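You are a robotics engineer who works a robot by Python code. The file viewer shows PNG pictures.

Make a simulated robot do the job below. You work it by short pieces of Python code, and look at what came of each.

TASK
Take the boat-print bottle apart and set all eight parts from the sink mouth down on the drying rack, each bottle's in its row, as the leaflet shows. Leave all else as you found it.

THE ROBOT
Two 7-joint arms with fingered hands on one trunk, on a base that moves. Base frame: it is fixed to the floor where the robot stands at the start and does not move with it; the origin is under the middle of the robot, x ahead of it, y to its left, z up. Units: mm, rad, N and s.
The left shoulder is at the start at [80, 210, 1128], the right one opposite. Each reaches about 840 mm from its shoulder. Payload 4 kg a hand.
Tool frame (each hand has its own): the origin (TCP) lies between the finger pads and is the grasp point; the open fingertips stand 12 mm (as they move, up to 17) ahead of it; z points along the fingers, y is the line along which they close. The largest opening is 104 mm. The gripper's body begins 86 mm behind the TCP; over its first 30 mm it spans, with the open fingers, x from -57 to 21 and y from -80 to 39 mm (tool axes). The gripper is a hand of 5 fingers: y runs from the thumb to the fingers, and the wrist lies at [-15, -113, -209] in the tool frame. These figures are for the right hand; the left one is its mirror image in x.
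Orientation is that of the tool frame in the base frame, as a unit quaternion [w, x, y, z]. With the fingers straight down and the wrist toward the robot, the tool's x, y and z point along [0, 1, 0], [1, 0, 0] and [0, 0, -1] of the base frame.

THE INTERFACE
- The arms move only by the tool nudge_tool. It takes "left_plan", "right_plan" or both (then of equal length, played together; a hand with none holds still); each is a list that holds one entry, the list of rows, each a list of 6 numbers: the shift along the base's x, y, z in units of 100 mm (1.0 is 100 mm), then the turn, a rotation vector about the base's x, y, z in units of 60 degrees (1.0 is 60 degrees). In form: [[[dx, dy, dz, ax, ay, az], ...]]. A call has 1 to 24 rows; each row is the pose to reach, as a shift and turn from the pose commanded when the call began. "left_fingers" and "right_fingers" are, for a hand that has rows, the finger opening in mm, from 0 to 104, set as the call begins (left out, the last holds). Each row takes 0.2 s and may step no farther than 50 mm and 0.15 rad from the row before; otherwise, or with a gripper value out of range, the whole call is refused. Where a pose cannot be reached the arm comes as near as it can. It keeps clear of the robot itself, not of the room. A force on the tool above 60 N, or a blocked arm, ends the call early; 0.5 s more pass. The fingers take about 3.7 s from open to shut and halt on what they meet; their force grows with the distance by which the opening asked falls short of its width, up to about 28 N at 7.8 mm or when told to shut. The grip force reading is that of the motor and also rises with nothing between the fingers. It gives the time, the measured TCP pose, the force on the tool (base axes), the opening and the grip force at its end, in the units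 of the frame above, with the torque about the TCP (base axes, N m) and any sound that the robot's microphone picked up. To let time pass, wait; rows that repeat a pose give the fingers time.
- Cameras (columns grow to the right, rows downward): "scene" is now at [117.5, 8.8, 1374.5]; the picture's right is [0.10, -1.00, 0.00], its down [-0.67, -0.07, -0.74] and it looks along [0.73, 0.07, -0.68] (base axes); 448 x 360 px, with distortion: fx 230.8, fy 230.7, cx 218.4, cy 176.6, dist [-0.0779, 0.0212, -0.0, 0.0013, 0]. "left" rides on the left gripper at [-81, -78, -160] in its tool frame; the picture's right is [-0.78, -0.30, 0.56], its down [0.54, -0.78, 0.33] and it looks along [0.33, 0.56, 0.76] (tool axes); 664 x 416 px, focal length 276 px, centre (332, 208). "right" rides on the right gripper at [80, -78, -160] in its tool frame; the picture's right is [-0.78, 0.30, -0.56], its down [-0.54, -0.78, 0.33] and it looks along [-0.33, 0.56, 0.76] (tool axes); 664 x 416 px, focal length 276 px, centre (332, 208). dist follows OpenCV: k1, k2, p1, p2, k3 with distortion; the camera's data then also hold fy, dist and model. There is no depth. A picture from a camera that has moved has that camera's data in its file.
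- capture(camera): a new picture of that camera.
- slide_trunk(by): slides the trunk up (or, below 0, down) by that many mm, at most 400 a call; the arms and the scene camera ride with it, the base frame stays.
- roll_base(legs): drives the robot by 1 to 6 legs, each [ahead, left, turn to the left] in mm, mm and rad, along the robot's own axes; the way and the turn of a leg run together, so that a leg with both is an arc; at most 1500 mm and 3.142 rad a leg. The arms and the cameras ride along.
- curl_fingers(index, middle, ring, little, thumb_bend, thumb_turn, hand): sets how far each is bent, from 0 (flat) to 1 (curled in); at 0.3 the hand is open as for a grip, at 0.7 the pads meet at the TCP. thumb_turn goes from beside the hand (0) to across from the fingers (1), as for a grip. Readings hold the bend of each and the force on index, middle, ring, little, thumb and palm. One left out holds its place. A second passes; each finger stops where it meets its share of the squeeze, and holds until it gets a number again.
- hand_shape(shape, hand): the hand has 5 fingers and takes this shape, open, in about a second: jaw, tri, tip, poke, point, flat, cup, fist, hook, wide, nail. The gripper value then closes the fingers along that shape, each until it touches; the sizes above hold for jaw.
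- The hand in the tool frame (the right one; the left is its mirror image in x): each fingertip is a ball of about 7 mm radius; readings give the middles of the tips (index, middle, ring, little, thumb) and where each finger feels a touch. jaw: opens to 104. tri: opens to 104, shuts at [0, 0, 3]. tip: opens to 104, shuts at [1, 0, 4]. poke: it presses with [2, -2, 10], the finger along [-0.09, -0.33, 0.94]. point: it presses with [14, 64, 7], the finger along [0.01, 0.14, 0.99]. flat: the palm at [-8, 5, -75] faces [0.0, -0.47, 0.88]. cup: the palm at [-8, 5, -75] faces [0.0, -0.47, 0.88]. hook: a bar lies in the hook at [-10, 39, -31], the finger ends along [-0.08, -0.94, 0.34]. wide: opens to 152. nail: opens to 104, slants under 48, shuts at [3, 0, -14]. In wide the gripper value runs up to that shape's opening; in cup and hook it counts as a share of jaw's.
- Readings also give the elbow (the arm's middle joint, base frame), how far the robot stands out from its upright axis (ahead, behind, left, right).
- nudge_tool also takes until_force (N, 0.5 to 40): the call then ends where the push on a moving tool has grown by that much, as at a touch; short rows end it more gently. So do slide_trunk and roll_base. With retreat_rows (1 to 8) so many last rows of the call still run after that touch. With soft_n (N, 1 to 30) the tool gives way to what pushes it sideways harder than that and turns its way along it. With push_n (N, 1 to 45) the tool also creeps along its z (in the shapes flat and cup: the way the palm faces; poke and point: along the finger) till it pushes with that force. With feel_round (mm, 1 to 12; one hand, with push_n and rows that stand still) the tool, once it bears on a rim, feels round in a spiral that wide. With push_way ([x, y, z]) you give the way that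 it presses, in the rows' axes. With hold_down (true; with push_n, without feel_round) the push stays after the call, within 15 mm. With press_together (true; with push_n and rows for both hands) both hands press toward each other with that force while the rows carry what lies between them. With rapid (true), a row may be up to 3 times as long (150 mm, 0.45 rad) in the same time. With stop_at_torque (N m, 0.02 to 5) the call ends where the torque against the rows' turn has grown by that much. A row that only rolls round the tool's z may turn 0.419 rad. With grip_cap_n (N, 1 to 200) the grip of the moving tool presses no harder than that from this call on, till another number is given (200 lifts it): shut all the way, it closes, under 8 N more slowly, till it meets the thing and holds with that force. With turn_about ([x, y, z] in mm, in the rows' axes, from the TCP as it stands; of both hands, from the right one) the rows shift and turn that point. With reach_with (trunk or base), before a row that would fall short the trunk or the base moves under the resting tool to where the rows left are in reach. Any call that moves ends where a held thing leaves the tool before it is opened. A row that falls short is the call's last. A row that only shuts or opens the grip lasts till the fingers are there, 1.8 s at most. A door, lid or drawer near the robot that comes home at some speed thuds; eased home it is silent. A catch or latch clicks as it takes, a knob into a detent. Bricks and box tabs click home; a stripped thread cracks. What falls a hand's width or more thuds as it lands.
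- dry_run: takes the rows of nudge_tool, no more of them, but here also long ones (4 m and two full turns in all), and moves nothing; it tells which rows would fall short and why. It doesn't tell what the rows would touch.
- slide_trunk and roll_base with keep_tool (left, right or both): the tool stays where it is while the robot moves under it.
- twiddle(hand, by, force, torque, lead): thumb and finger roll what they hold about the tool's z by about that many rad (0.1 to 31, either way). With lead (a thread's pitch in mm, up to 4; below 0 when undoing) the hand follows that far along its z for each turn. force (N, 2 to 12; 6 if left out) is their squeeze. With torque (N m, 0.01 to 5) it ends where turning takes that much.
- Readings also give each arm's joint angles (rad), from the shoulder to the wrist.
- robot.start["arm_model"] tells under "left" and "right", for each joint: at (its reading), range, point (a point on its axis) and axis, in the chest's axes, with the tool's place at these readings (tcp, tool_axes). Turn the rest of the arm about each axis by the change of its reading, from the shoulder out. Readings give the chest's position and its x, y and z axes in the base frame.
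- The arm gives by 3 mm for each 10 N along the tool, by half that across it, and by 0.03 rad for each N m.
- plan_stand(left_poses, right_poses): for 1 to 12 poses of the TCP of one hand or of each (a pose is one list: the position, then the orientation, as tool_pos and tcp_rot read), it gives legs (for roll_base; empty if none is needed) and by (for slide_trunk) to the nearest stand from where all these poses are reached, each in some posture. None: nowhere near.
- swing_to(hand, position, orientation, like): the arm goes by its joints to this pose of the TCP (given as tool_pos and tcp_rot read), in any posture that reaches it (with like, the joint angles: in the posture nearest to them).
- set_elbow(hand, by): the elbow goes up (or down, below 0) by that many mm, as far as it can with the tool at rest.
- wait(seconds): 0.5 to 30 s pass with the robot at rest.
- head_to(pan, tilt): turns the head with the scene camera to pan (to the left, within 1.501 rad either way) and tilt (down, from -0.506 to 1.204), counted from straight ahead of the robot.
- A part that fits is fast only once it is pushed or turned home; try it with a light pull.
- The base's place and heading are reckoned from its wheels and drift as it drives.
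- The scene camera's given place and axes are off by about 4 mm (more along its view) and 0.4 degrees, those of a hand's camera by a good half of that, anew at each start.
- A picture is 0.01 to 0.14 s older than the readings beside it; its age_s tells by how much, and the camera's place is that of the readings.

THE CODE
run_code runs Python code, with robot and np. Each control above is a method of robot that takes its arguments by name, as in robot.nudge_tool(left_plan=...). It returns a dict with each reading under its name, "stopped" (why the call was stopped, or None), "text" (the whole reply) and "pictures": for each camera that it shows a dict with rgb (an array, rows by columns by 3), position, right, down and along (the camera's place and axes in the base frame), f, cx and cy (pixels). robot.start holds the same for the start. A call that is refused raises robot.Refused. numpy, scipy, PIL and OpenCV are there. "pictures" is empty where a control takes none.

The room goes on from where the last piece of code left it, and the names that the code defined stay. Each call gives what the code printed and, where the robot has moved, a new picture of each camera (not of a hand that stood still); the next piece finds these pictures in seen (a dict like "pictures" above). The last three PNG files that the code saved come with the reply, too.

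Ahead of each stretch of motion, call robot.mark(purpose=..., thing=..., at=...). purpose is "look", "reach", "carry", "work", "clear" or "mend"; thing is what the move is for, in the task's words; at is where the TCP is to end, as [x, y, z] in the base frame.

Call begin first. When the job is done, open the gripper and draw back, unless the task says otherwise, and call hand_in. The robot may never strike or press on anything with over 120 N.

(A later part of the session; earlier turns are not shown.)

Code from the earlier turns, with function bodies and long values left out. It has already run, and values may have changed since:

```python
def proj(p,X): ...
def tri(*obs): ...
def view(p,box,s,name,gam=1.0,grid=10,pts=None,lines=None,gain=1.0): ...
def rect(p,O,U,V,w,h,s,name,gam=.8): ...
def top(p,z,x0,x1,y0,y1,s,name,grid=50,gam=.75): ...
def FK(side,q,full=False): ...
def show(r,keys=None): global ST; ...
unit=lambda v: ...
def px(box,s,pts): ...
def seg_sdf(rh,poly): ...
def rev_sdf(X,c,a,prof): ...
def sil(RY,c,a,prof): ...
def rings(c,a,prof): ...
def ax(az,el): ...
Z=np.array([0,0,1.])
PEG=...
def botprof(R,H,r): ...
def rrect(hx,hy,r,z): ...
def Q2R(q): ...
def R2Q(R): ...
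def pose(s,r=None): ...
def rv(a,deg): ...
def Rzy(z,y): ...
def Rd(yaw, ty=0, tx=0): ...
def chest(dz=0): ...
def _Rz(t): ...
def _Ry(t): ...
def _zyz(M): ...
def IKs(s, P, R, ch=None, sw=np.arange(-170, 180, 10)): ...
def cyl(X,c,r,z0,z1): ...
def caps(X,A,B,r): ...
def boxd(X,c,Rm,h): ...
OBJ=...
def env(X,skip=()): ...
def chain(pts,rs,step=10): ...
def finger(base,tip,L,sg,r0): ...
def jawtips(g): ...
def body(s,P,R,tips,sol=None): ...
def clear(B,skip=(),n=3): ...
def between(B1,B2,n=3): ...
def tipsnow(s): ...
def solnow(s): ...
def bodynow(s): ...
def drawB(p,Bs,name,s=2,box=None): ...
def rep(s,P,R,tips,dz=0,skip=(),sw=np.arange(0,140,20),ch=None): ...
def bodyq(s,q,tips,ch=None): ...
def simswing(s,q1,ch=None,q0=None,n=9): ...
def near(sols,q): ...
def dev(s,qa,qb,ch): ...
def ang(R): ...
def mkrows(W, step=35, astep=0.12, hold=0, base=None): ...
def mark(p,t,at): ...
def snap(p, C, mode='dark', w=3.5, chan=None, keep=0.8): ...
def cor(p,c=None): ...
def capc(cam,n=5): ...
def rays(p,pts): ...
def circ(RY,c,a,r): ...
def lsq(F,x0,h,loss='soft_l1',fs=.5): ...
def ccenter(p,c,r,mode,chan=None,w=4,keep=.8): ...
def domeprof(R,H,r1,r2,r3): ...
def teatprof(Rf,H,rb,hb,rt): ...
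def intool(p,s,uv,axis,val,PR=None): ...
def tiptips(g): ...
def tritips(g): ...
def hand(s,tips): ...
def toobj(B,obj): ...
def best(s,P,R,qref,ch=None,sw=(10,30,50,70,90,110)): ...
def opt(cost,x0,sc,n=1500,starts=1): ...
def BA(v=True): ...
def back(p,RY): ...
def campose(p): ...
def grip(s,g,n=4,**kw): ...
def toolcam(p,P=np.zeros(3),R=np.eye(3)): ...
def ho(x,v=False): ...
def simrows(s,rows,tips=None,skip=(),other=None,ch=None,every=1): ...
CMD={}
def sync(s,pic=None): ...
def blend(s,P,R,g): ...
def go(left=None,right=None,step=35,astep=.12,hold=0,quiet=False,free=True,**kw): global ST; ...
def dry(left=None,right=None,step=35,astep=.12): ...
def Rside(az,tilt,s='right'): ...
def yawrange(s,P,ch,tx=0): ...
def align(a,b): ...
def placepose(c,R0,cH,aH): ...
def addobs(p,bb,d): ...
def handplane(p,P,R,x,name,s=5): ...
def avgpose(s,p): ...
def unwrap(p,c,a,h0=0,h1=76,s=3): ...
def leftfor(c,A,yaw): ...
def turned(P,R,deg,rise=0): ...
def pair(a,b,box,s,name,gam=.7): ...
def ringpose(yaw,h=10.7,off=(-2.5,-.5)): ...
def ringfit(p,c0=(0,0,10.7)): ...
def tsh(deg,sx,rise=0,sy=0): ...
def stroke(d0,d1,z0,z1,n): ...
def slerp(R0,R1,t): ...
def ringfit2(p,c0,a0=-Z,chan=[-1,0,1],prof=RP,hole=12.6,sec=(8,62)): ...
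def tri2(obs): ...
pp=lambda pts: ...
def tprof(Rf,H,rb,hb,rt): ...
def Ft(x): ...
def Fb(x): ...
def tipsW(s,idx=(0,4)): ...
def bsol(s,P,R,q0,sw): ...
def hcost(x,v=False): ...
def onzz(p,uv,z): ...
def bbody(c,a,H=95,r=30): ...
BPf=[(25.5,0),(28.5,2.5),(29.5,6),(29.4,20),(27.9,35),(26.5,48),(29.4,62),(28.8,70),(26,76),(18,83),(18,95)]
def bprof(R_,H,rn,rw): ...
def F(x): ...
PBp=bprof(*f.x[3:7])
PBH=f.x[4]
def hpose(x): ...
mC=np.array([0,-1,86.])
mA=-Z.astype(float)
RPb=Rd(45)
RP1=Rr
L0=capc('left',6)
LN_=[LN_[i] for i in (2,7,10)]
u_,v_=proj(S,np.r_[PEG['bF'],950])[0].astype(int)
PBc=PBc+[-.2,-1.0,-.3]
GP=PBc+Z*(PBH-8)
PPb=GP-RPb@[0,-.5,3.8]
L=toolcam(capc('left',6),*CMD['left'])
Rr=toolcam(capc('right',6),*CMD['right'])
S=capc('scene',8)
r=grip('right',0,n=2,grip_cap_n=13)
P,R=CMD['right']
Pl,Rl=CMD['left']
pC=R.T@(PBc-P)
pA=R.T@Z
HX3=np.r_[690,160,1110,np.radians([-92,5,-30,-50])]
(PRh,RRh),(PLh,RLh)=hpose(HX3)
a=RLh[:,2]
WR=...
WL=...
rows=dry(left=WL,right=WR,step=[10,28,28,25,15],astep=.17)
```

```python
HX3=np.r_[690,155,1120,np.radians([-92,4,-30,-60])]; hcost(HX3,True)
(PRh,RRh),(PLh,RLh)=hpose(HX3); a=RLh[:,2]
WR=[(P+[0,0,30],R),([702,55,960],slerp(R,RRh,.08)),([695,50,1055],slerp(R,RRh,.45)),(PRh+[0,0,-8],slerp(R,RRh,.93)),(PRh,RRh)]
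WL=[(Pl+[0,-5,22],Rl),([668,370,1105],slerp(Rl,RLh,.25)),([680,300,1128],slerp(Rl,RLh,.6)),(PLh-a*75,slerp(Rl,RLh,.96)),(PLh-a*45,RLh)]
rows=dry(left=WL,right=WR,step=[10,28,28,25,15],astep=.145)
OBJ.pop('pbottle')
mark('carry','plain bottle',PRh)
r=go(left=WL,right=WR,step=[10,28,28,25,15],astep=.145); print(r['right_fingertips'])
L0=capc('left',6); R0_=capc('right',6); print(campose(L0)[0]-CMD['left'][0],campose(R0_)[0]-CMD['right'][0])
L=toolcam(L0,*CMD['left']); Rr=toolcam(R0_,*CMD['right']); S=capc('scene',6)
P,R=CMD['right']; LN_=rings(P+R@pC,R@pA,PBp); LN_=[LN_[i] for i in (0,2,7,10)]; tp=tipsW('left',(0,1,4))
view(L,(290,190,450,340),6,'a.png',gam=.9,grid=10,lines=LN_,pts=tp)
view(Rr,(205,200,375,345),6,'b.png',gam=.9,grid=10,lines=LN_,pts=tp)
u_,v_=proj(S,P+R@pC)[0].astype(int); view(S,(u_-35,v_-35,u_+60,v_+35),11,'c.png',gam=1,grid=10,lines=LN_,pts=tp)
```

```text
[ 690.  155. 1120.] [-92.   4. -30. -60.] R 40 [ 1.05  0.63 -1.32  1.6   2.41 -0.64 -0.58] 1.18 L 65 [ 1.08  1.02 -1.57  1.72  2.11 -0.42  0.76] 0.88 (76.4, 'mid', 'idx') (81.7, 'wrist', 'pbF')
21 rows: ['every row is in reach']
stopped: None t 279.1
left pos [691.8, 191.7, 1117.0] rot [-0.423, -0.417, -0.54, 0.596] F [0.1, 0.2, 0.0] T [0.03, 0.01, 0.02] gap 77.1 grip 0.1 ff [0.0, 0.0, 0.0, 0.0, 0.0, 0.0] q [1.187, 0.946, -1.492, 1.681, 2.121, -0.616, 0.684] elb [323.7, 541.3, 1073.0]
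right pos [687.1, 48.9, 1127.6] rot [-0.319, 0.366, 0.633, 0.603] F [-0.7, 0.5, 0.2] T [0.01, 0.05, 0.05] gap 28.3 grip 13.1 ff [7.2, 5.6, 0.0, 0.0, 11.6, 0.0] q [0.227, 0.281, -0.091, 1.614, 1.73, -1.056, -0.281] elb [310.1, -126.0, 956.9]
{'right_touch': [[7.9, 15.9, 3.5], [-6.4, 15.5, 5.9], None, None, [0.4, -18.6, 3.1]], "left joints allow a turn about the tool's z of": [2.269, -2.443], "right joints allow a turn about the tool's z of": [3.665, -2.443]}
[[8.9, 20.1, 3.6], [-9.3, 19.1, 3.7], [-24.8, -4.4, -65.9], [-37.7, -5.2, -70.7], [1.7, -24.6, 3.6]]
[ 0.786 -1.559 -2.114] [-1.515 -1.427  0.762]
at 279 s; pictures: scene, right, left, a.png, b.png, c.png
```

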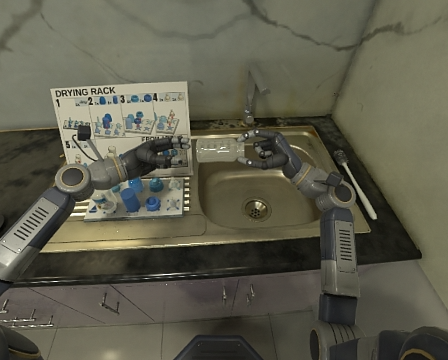

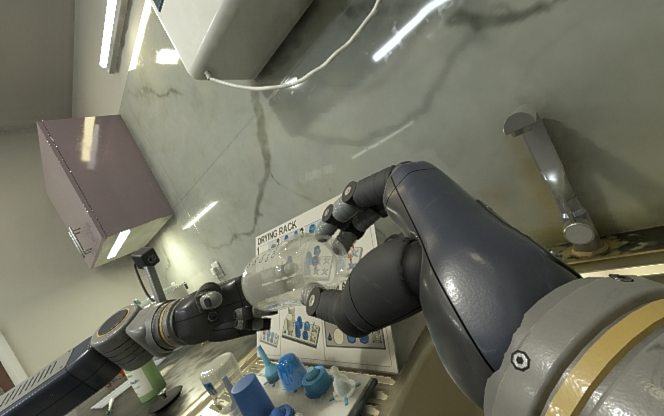

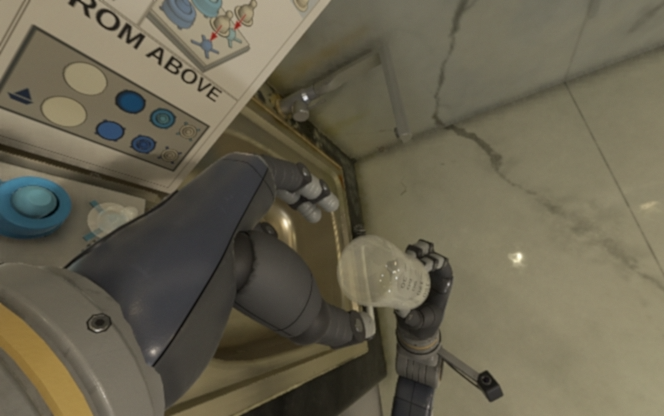

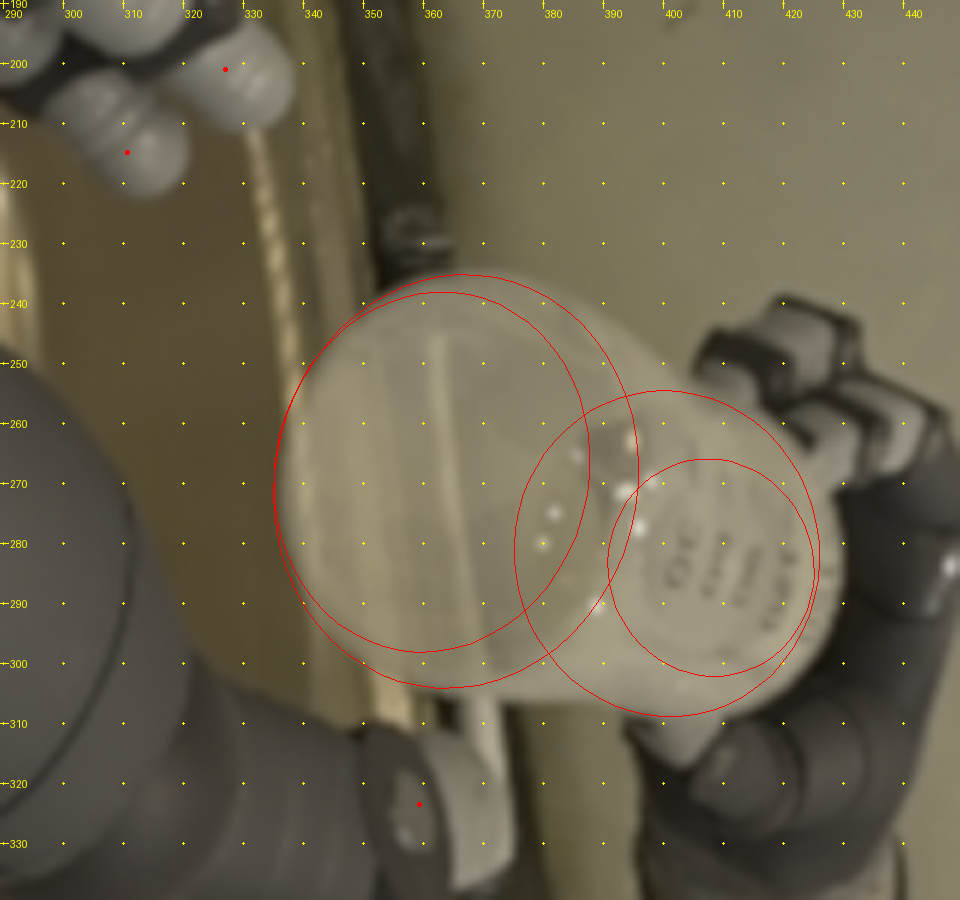

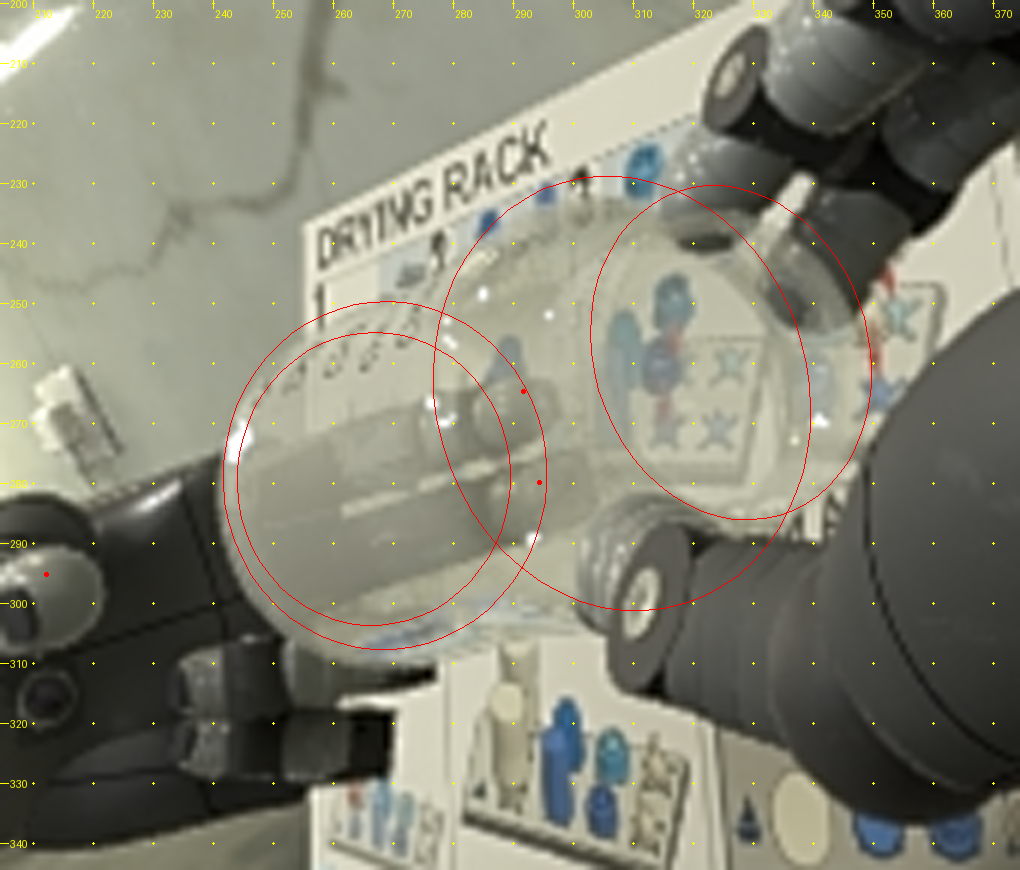

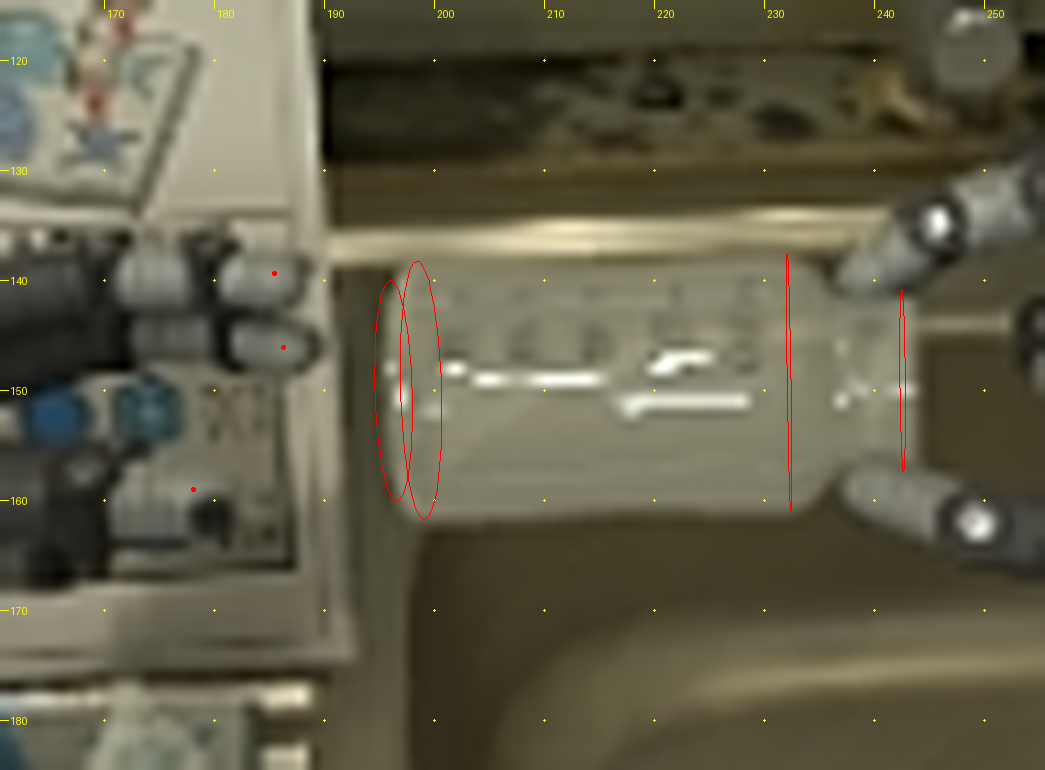

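```python
PLg=P+R@pC+RLh@[-.7,.7,11]; print(RLh.T@(PLg-CMD['left'][0]))
mark('reach','plain bottle',PLg)
r=go(left=[(PLg-a*22,RLh),(PLg,RLh)],step=[13,8],left_fingers=68)
if np.linalg.norm(r['left_ft_force'])<2.5 and max(r['left_finger forces'])<.5:
    r=grip('left',0,n=2,grip_cap_n=12); show(r,['right'])
L=toolcam(capc('left',6),*CMD['left']); view(L,(270,190,450,340),6,'a.png',gam=.9,grid=10,pts=tipsW('left',(0,1,4)))
S=capc('scene',6); view(S,(u_-35,v_-35,u_+60,v_+35),11,'c.png',gam=1,grid=10,pts=tipsW('left',(0,1,4)))
```

```text
[-0.874 -0.263 48.777]
stopped: None t 280.8
left pos [689.7, 141.2, 1121.1] rot [-0.425, -0.413, -0.542, 0.595] F [0.0, 0.1, -0.4] T [-0.01, 0.04, -0.03] gap 68.7 grip 0.0 ff [0.0, 0.0, 0.1, 0.1, 0.0, 0.1] q [1.086, 0.997, -1.56, 1.742, 2.028, -0.424, 0.824] elb [348.5, 544.4, 1085.1]
{'right_touch': [[6.5, 15.8, 4.3], [-4.7, 14.5, 6.1], None, None, [0.1, -19.7, 3.3]], "left joints allow a turn about the tool's z of": [2.443, -2.618]}
stopped: None t 282.7
left pos [689.7, 141.5, 1121.2] rot [-0.425, -0.413, -0.542, 0.595] F [-0.7, -0.1, 0.4] T [-0.01, -0.01, 0.0] gap 46.5 grip 11.7 ff [5.7, 5.9, 0.0, 0.0, 11.3, 0.1] q [1.087, 0.995, -1.56, 1.742, 2.032, -0.424, 0.82] elb [350.4, 542.3, 1087.1]
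{'left_mean force': [-0.12, -0.04, 0.02], 'left_touch': [[-6.8, 24.2, 4.4], [8.3, 24.6, 4.1], None, None, [1.1, -30.2, 3.2]], 'right_mean force': [0.12, -0.02, -0.34], 'right_touch': [[8.0, 16.0, 3.4], [-4.8, 15.8, 6.9], None, None, [0.3, -19.5, 2.9]], "left joints allow a turn about the tool's z of": [2.443, -2.618]}
[[-8.8, 29.2, 4.1], [9.0, 29.1, 4.4], [25.3, -8.5, -61.3], [35.8, -6.8, -69.0], [-0.3, -34.6, 3.3]]
stopped: None t 282.7
right pos [687.0, 48.9, 1127.6] rot [-0.318, 0.365, 0.634, 0.603] F [0.3, 0.0, -0.7] T [0.02, 0.07, -0.01] gap 27.6 grip 13.0 ff [7.3, 7.1, 0.0, 0.1, 11.8, 0.1] q [0.227, 0.281, -0.091, 1.614, 1.73, -1.054, -0.283] elb [311.5, -125.1, 956.0]
{'left_mean force': [-0.12, -0.04, 0.02], 'left_touch': [[-6.8, 24.2, 4.4], [8.3, 24.6, 4.1], None, None, [1.1, -30.2, 3.2]], 'right_mean force': [0.12, -0.02, -0.34], 'right_touch': [[8.0, 16.0, 3.4], [-4.8, 15.8, 6.9], None, None, [0.3, -19.5, 2.9]], "left joints allow a turn about the tool's z of": [2.443, -2.618]}
at 283 s; pictures: scene, left, a.png, c.png
```

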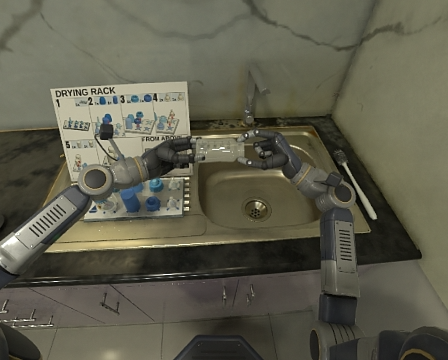

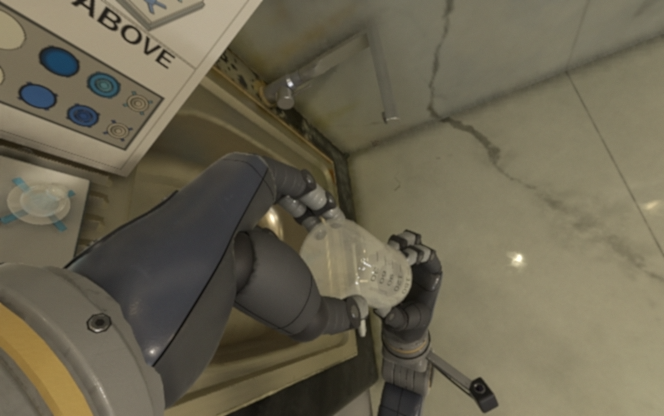

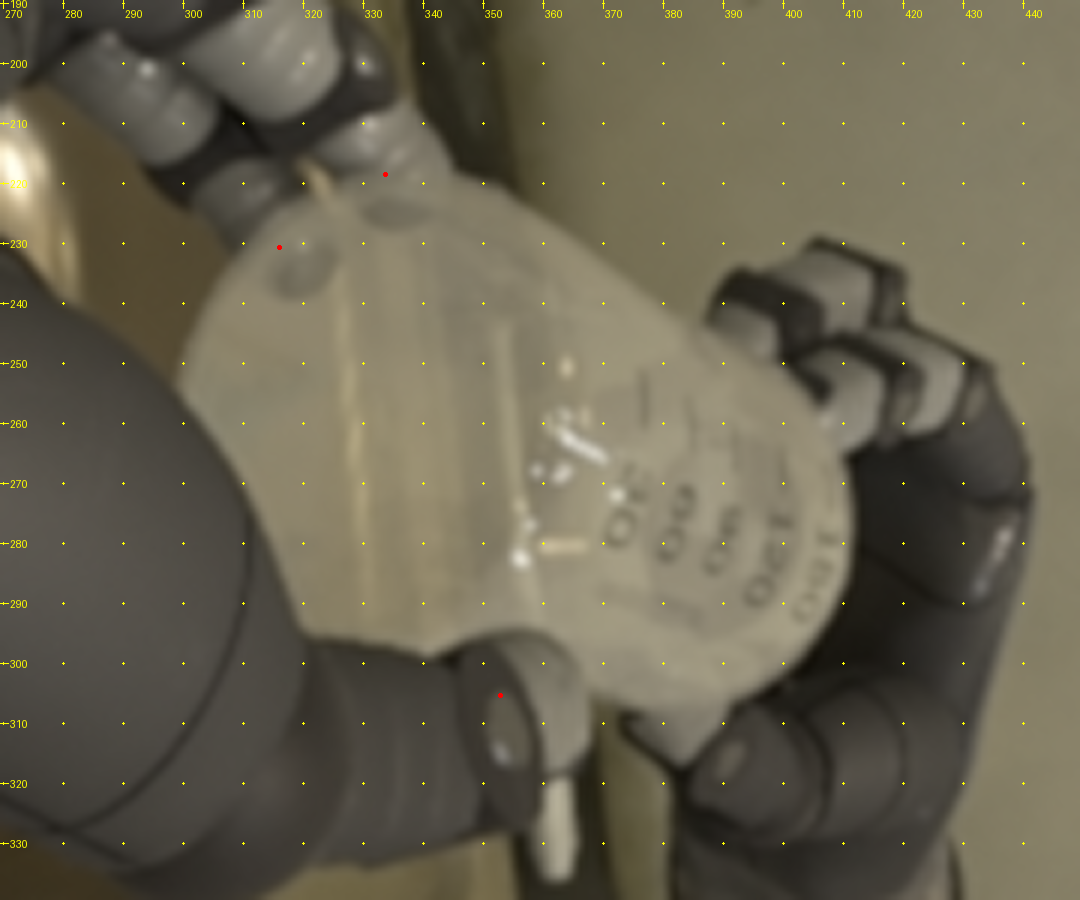

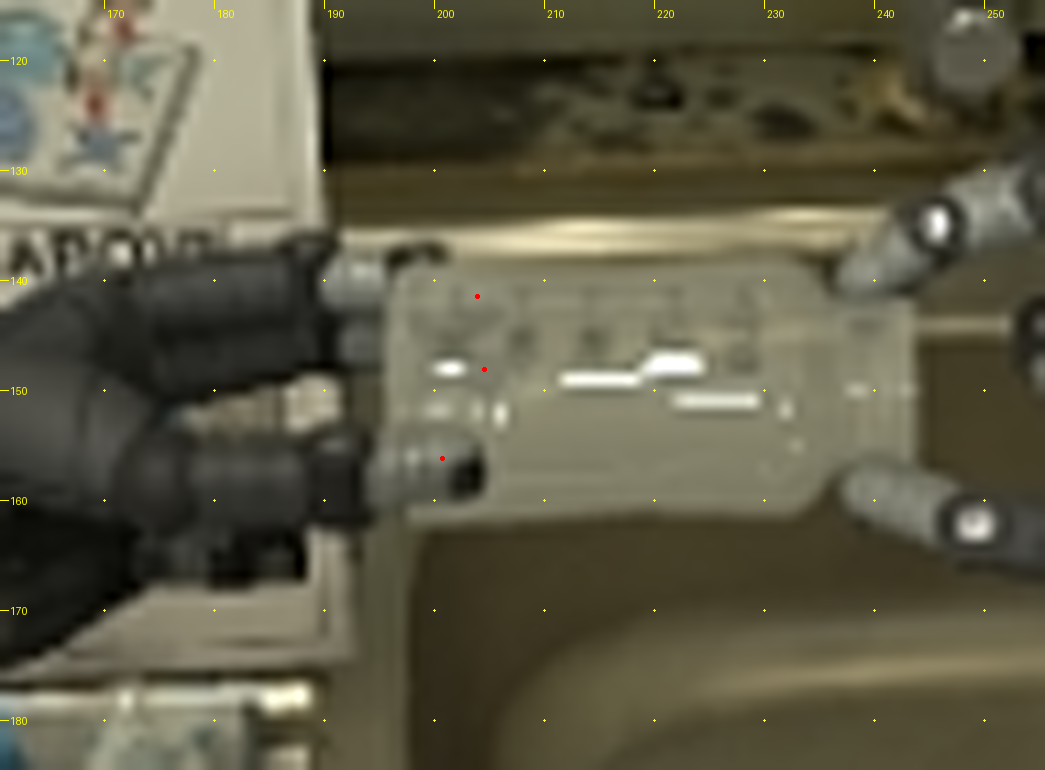

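```python
r=grip('right',60,n=1); show(r,['left'])
mC=np.array([0,-1.5,PBH-9]); 
for yw in (-90,-75,-60,-45,-30):
    P_,R_=placepose(np.r_[PEG['bB'],912],Rd(yw),mC,mA); print(yw,clear(body('left',P_,R_,tritips(72)),('pbB','pbB2'),3),[(int(o['sw']),round(o['mg'],2)) for o in IKs('left',P_+[0,0,78],R_,None,[40,70]) if o['q'][5]<0])
PH,RH=placepose(np.r_[PEG['bB'],990],Rd(-60),mC,mA)
P,R=CMD['right']; Pl,Rl=CMD['left']; RE=Rside(85,12); PE=np.array([590,-20,1050.])
WL=[(Pl+[0,28,2],Rl),([705,260,1130],slerp(Rl,RH,.5)),([730,370,1122],slerp(Rl,RH,.95)),(PH+[0,-8,8],RH),(PH,RH)]
WR=[(P+(PE-P)*t-R[:,2]*k,slerp(R,RE,t)) for t,k in ((0,15),(.45,12),(.85,4),(.98,0),(1,0))]
rows=dry(left=WL,right=WR,step=[14,24,26,22,12],astep=.145); simrows('left',rows['left'],every=3); simrows('right',rows['right'],every=6)
print([clear(bbody(a_[0]-a_[1][:,2]*9,a_[1][:,2],109,28),(),1)[0] for a_ in rows['left']])
```

```text
stopped: None t 284.4
right pos [687.0, 48.8, 1127.7] rot [-0.319, 0.366, 0.634, 0.603] F [0.3, 0.3, 0.9] T [0.0, 0.0, -0.02] gap 59.0 grip 0.0 ff [0.0, 0.0, 0.0, 0.1, 0.1, 0.0] q [0.227, 0.281, -0.091, 1.614, 1.73, -1.056, -0.281] elb [311.5, -125.1, 956.0]
{'left_mean force': [-0.13, -0.21, -0.28], 'left_touch': [[-6.8, 23.6, 4.7], [8.7, 23.8, 5.4], None, None, [0.5, -28.8, 3.0]], 'right_mean force': [0.01, 0.28, -0.17], "right joints allow a turn about the tool's z of": [3.665, -2.443]}
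[[9.1, 36.7, 3.0], [-8.5, 38.3, 3.3], [-24.3, -7.1, -56.3], [-35.4, -6.9, -63.3], [0.4, -38.4, 2.6]]
stopped: None t 284.4
left pos [689.7, 141.5, 1121.2] rot [-0.425, -0.414, -0.543, 0.594] F [-0.9, 0.0, 0.3] T [0.01, 0.0, 0.0] gap 46.6 grip 11.9 ff [5.8, 6.4, 0.0, 0.0, 11.8, 0.1] q [1.087, 0.997, -1.56, 1.742, 2.03, -0.424, 0.82] elb [350.4, 542.3, 1087.1]
{'left_mean force': [-0.13, -0.21, -0.28], 'left_touch': [[-6.8, 23.6, 4.7], [8.7, 23.8, 5.4], None, None, [0.5, -28.8, 3.0]], 'right_mean force': [0.01, 0.28, -0.17], "right joints allow a turn about the tool's z of": [3.665, -2.443]}
-90 [(39.2, 'idx', 'pbF'), (46.6, 'mid', 'pcB3'), (47.8, 'idx', 'pcF')] [(40, np.float64(0.04)), (70, np.float64(0.2))]
-75 [(40.2, 'thb', 'pbF'), (46.5, 'idx', 'pcB3'), (56.7, 'idx', 'pcF')] [(40, np.float64(0.17)), (70, np.float64(0.37))]
-60 [(29.5, 'thb', 'pbF'), (47.1, 'idx', 'pcB3'), (61.5, 'idx', 'pcB2')] [(40, np.float64(0.28)), (70, np.float64(0.53))]
-45 [(18.4, 'thb', 'pbF'), (49.7, 'idx', 'pcB3'), (59.6, 'mid', 'leaflet')] [(40, np.float64(0.38)), (70, np.float64(0.66))]
-30 [(7.7, 'thb', 'pbF'), (54.2, 'mid', 'leaflet'), (54.7, 'idx', 'pcB3')] [(40, np.float64(0.43)), (70, np.float64(0.71))]
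21 rows: ['every row is in reach']
0 [ 690.  151. 1122.] sw 60 [ 1.1   0.95 -1.51  1.72  2.01 -0.5   0.81] dq 0.07 mg 0.77 [(81.3, 'wrist', 'pbF'), (101.3, 'lit', 'ptF')] 
3 [ 692.  183. 1124.] sw 60 [ 1.12  1.   -1.43  1.65  2.1  -0.68  0.63] dq 0.13 mg 0.75 [(81.4, 'wrist', 'pbF'), (107.1, 'palm', 'pcF')] 
6 [ 698.  221. 1127.] sw 60 [ 1.02  1.13 -1.26  1.46  2.11 -1.01  0.32] dq 0.10 mg 0.76 [(119.6, 'palm', 'pbF'), (136.1, 'palm', 'pcF')] 
9 [ 705.  260. 1130.] sw 60 [ 0.93  1.26 -1.14  1.3   2.03 -1.27  0.02] dq 0.10 mg 0.74 [(137.6, 'palm', 'leaflet'), (153.6, 'thb', 'pcF')] 
12 [ 716.  307. 1127.] sw 60 [ 0.88  1.36 -1.08  1.18  1.93 -1.44 -0.3 ] dq 0.10 mg 0.57 [(127.1, 'thb', 'pbF'), (134.6, 'lit', 'leaflet')] 
15 [ 726.  354. 1123.] sw 60 [ 0.87  1.43 -1.05  1.14  1.79 -1.53 -0.6 ] dq 0.10 mg 0.47 [(107.1, 'thb', 'pbF'), (133.5, 'lit', 'leaflet')] 
18 [ 736.  408. 1106.] sw 60 [ 0.9   1.43 -1.05  1.08  1.71 -1.56 -0.86] dq 0.08 mg 0.45 [(89.4, 'thb', 'pbF'), (115.1, 'thb', 'pbB')] 
20 [ 740.  434. 1090.] sw 60 [ 0.92  1.41 -1.06  1.02  1.7  -1.56 -0.97] dq 0.03 mg 0.45 [(78.8, 'thb', 'pbF'), (101.3, 'mid', 'pbB')] 
0 [ 686.   44. 1128.] sw 0 [ 0.17  0.29 -0.    1.6   1.71 -1.09 -0.28] dq 0.09 mg 0.92 [(57.1, 'fore', 'counter'), (155.1, 'mid', 'tap')] 
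6 [ 661.   18. 1108.] sw 0 [ 0.26  0.19  0.    1.73  1.6  -1.16 -0.09] dq 0.04 mg 0.84 [(70.7, 'fore', 'counter'), (174.1, 'mid', 'tap')] 
12 [ 626.   -2. 1080.] sw 0 [ 0.37  0.05  0.    1.88  1.45 -1.25  0.12] dq 0.03 mg 0.69 [(92.7, 'fore', 'counter'), (190.8, 'wrist', 'wall')] 
18 [ 596.  -17. 1055.] sw 0 [ 0.46 -0.04 -0.    1.98  1.34 -1.36  0.26] dq 0.02 mg 0.58 [(111.8, 'lit', 'counter'), (184.5, 'wrist', 'wall')] 
20 [ 590.  -20. 1050.] sw 0 [ 0.48 -0.06 -0.    2.    1.32 -1.39  0.29] dq 0.01 mg 0.56 [(106.8, 'lit', 'counter'), (183.2, 'wrist', 'wall')] 
[(158.0, 'bottle', 'ptF'), (155.0, 'bottle', 'ptF'), (152.4, 'bottle', 'ptF'), (149.2, 'bottle', 'ptF'), (146.7, 'bottle', 'ptF'), (143.4, 'bottle', 'ptF'), (134.2, 'bottle', 'ptF'), (120.8, 'bottle', 'ptF'), (108.2, 'bottle', 'ptF'), (97.9, 'bottle', 'ptF'), (89.4, 'bottle', 'ptF'), (82.6, 'bottle', 'ptF'), (77.9, 'bottle', 'pcF'), (62.2, 'bottle', 'pcF'), (51.0, 'bottle', 'pcF'), (45.2, 'bottle', 'pcF'), (40.7, 'bottle', 'pbF'), (28.0, 'bottle', 'pbF'), (20.0, 'bottle', 'pbF'), (10.0, 'bottle', 'pbB'), (1.9, 'bottle', 'pbB')]
at 284 s; pictures: scene, right
```

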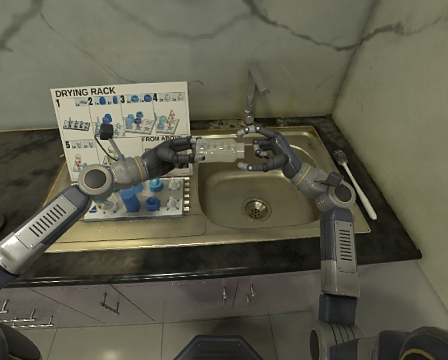

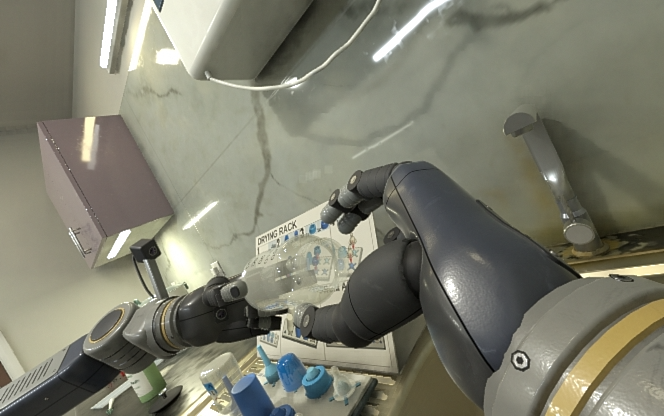

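```python
mark('carry','plain bottle',np.r_[PEG['bB'],1012])
r=go(left=WL,right=WR,step=[14,24,26,22,12],astep=.145); print(r['left_fingertips'])
L0=capc('left',6); L=toolcam(L0,*CMD['left']); Rr=toolcam(capc('right',6),*CMD['right']); S=capc('scene',8)
Pl,Rl=CMD['left']; print(campose(L0)[0]-Pl)
LN_=rings(Pl+Rl@[0,-1.5,-9],Rl[:,2],PBp); LN_=[LN_[i] for i in (2,7,10)]+rings(np.r_[PEG['bB'],912],Z,[(15,0),(3,64)])
view(L,(285,200,445,340),7,'a.png',gam=1.0,grid=10,lines=LN_)
u_,v_=proj(S,np.r_[PEG['bB'],1000])[0].astype(int); view(S,(u_-40,v_-45,u_+35,v_+40),12,'c.png',gam=1.3,grid=10,lines=LN_)
u_,v_=proj(Rr,np.r_[PEG['bB'],1000])[0].astype(int); view(Rr,(u_-55,v_-55,u_+50,v_+50),10,'b.png',gam=1.3,grid=10,lines=LN_)
```

```text
stopped: None t 289.6
left pos [740.9, 434.4, 1089.7] rot [0.0, 0.966, 0.259, 0.0] F [-0.9, -0.2, -0.4] T [0.03, 0.0, -0.01] gap 46.6 grip 11.5 ff [5.8, 6.3, 0.0, 0.0, 11.7, 0.1] q [0.962, 1.494, -1.223, 1.031, 1.862, -1.468, -0.983] elb [405.9, 565.9, 1217.9]
right pos [587.8, -19.2, 1051.0] rot [-0.425, 0.575, 0.524, 0.463] F [0.5, 0.5, -1.2] T [0.04, -0.01, -0.01] gap 59.0 grip 0.0 ff [0.1, 0.0, 0.0, 0.1, 0.0, 0.0] q [0.44, -0.068, 0.038, 2.014, 1.314, -1.386, 0.293] elb [214.9, -91.3, 951.0]
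{'left_touch': [[-6.8, 23.9, 4.1], [7.3, 23.4, 3.8], None, None, [0.6, -29.8, 2.3]], "left joints allow a turn about the tool's z of": [0.873, -1.571], "right joints allow a turn about the tool's z of": [3.142, -3.142]}
[[-8.8, 29.2, 4.1], [9.0, 29.1, 4.4], [25.4, -5.6, -64.7], [37.5, -4.9, -71.3], [-0.3, -33.9, 2.8]]
[-0.712  0.026 -0.87 ]
at 290 s; pictures: scene, right, left, a.png, c.png, b.png
```

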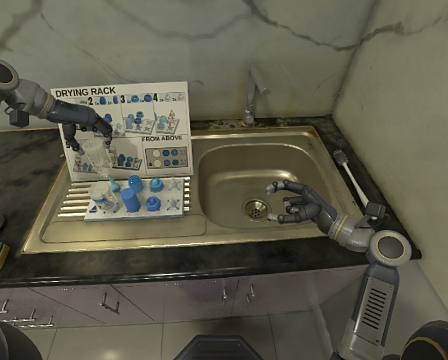

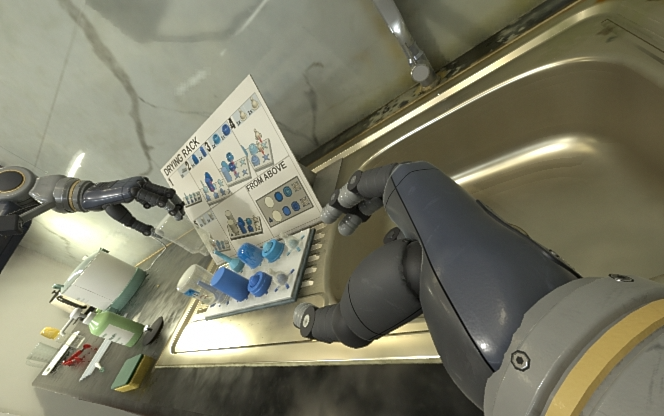

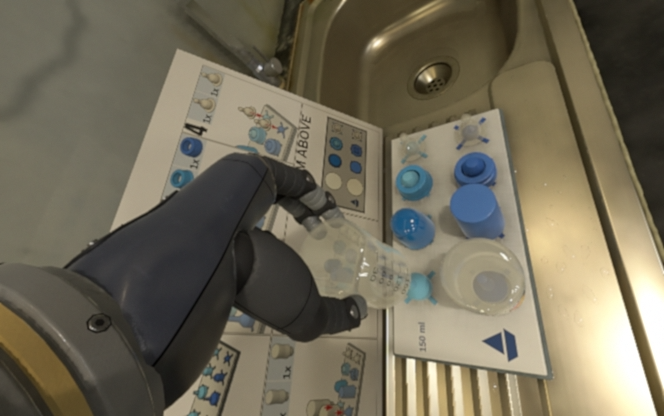

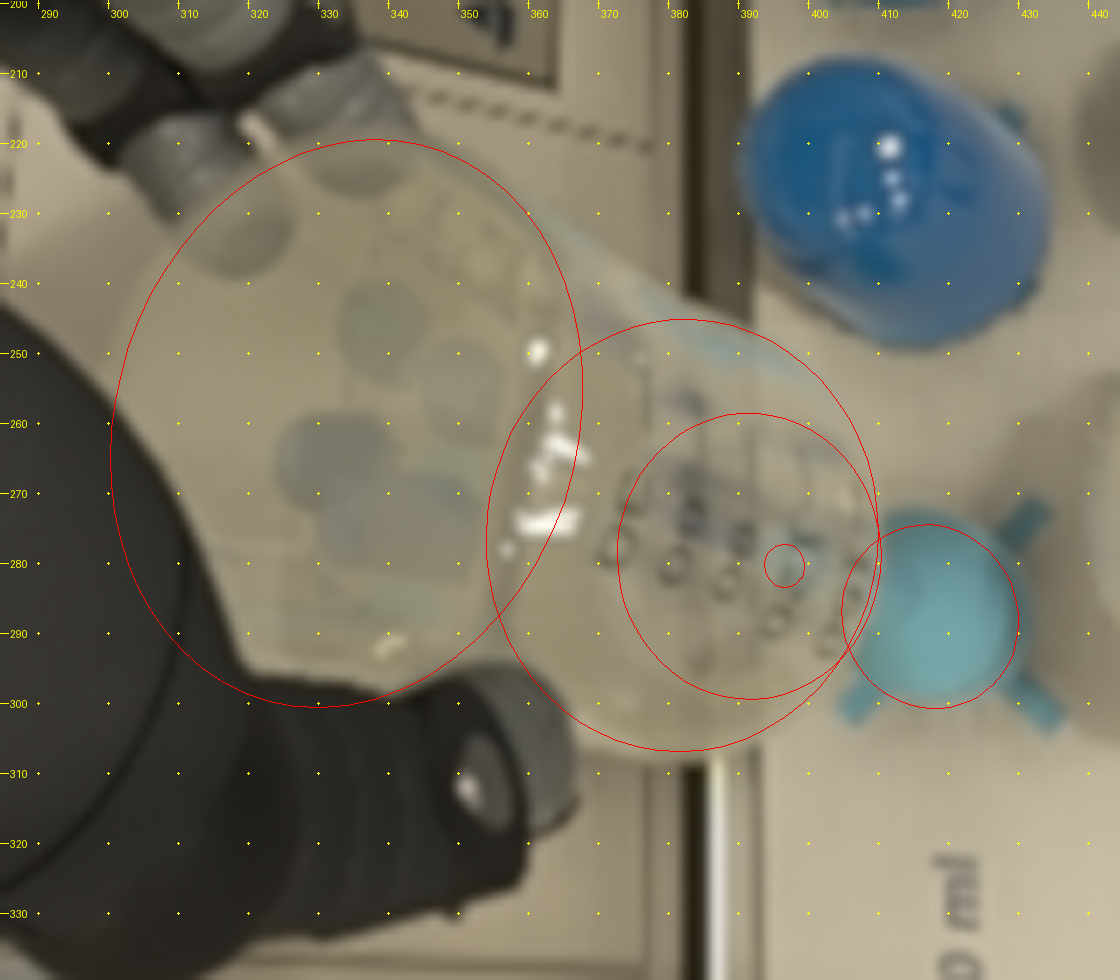

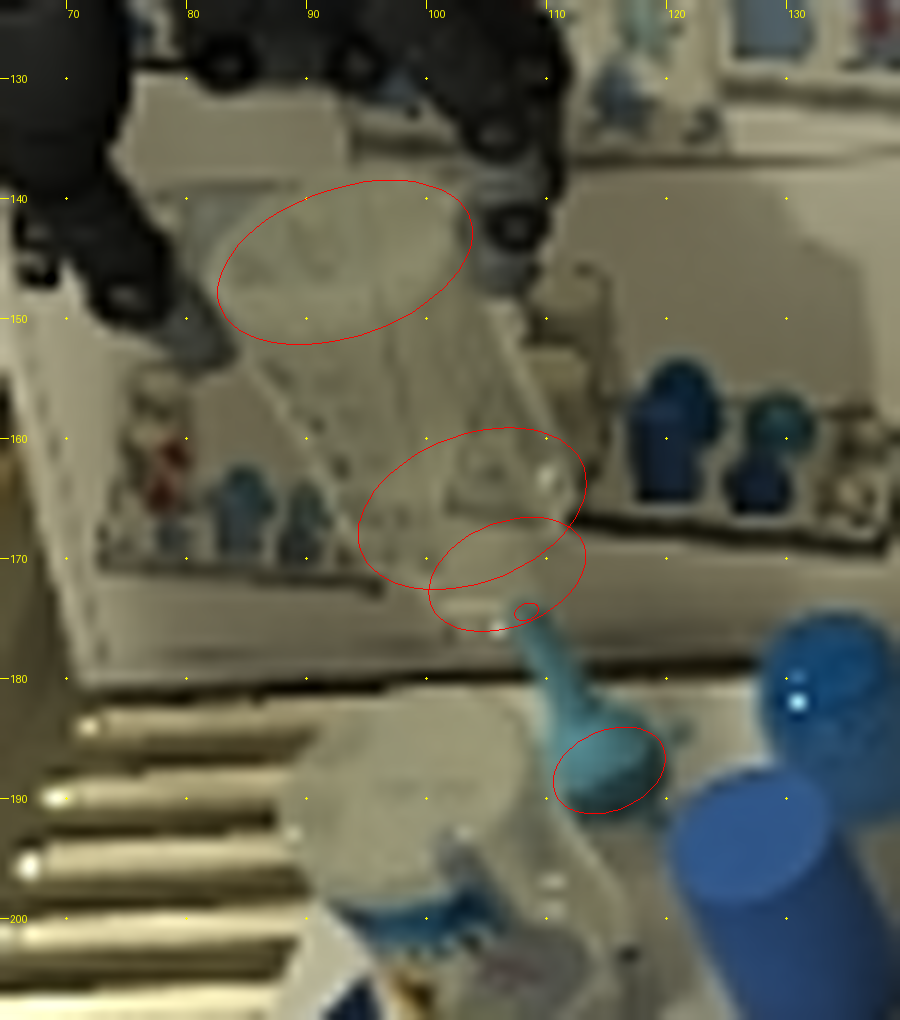

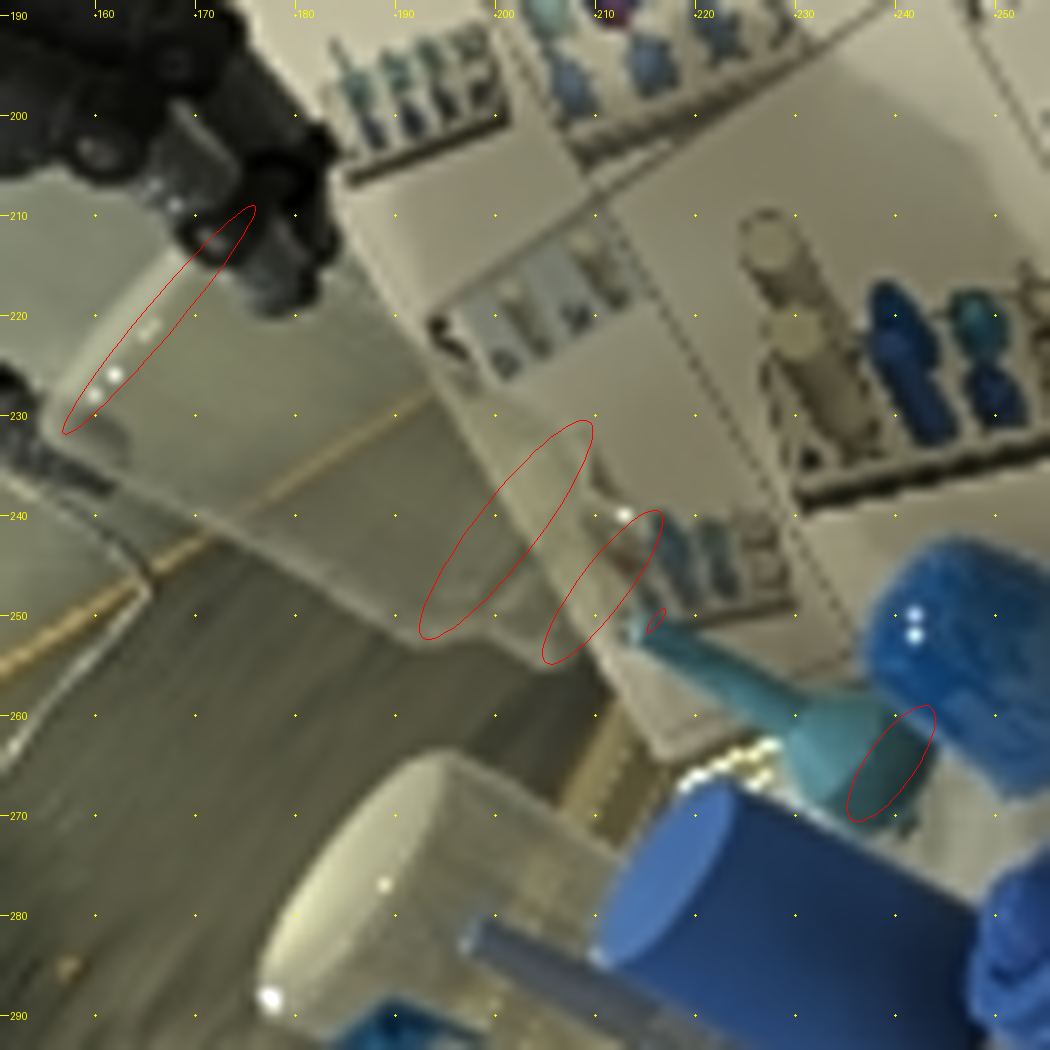

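```python
Pl,Rl=CMD['left']; d=np.array([-.3,-.8,0])
r=go(left=[(Pl+d+[0,0,-42],Rl)],step=11,free=False,quiet=True)
if not r['stopped'] and np.linalg.norm(r['left_ft_force'])<2.5:
    r=go(left=[(Pl+d+[0,0,-85],Rl)],step=4.3,free=False,until_force=2.5)
L0=capc('left',6); L=toolcam(L0,*CMD['left']); S=capc('scene',8); Rr=toolcam(capc('right',6),*CMD['right'])
Pl,Rl=CMD['left']; print(campose(L0)[0]-Pl,Pl+Rl@mC)
LN_=rings(np.r_[PEG['bB'],912+PBH],-Z,PBp); LN_=[LN_[i] for i in (2,7,10)]
view(L,(285,200,445,340),7,'a.png',gam=1.0,grid=10,lines=LN_)
u_,v_=proj(Rr,np.r_[PEG['bB'],960])[0].astype(int); view(Rr,(u_-55,v_-50,u_+50,v_+55),10,'b.png',gam=1.2,grid=10,lines=LN_)
```

```text
left resync, off by [-0.1 -0.1  6.1]
stopped: stopped in row 10 (left hand): the force on the tool changed by as much as was asked; the commanded pose now lies on the row's line, as far along as the tool got t 293.5
left pos [739.7, 433.4, 1010.9] rot [0.0, 0.966, 0.259, 0.0] F [-0.2, 0.2, 0.0] T [-0.04, 0.0, 0.0] gap 46.8 grip 11.8 ff [5.8, 6.2, 0.1, 0.0, 11.3, 0.1] q [0.979, 1.351, -1.295, 1.051, 1.796, -1.358, -1.056] elb [394.2, 564.4, 1178.5]
{'left_touch': [[-7.7, 23.0, 4.2], [8.2, 24.5, 4.1], None, None, [2.0, -30.5, 2.8]], "left joints allow a turn about the tool's z of": [1.047, -3.665], 'stopped in row 10 (left hand)': "the force on the tool changed by as much as was asked; the commanded pose now lies on the row's line, as far along as the tool got"}
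[-0.444 -1.163 -1.125] [738.95  434.699 911.047]
at 293 s; pictures: scene, left, a.png, b.png
```

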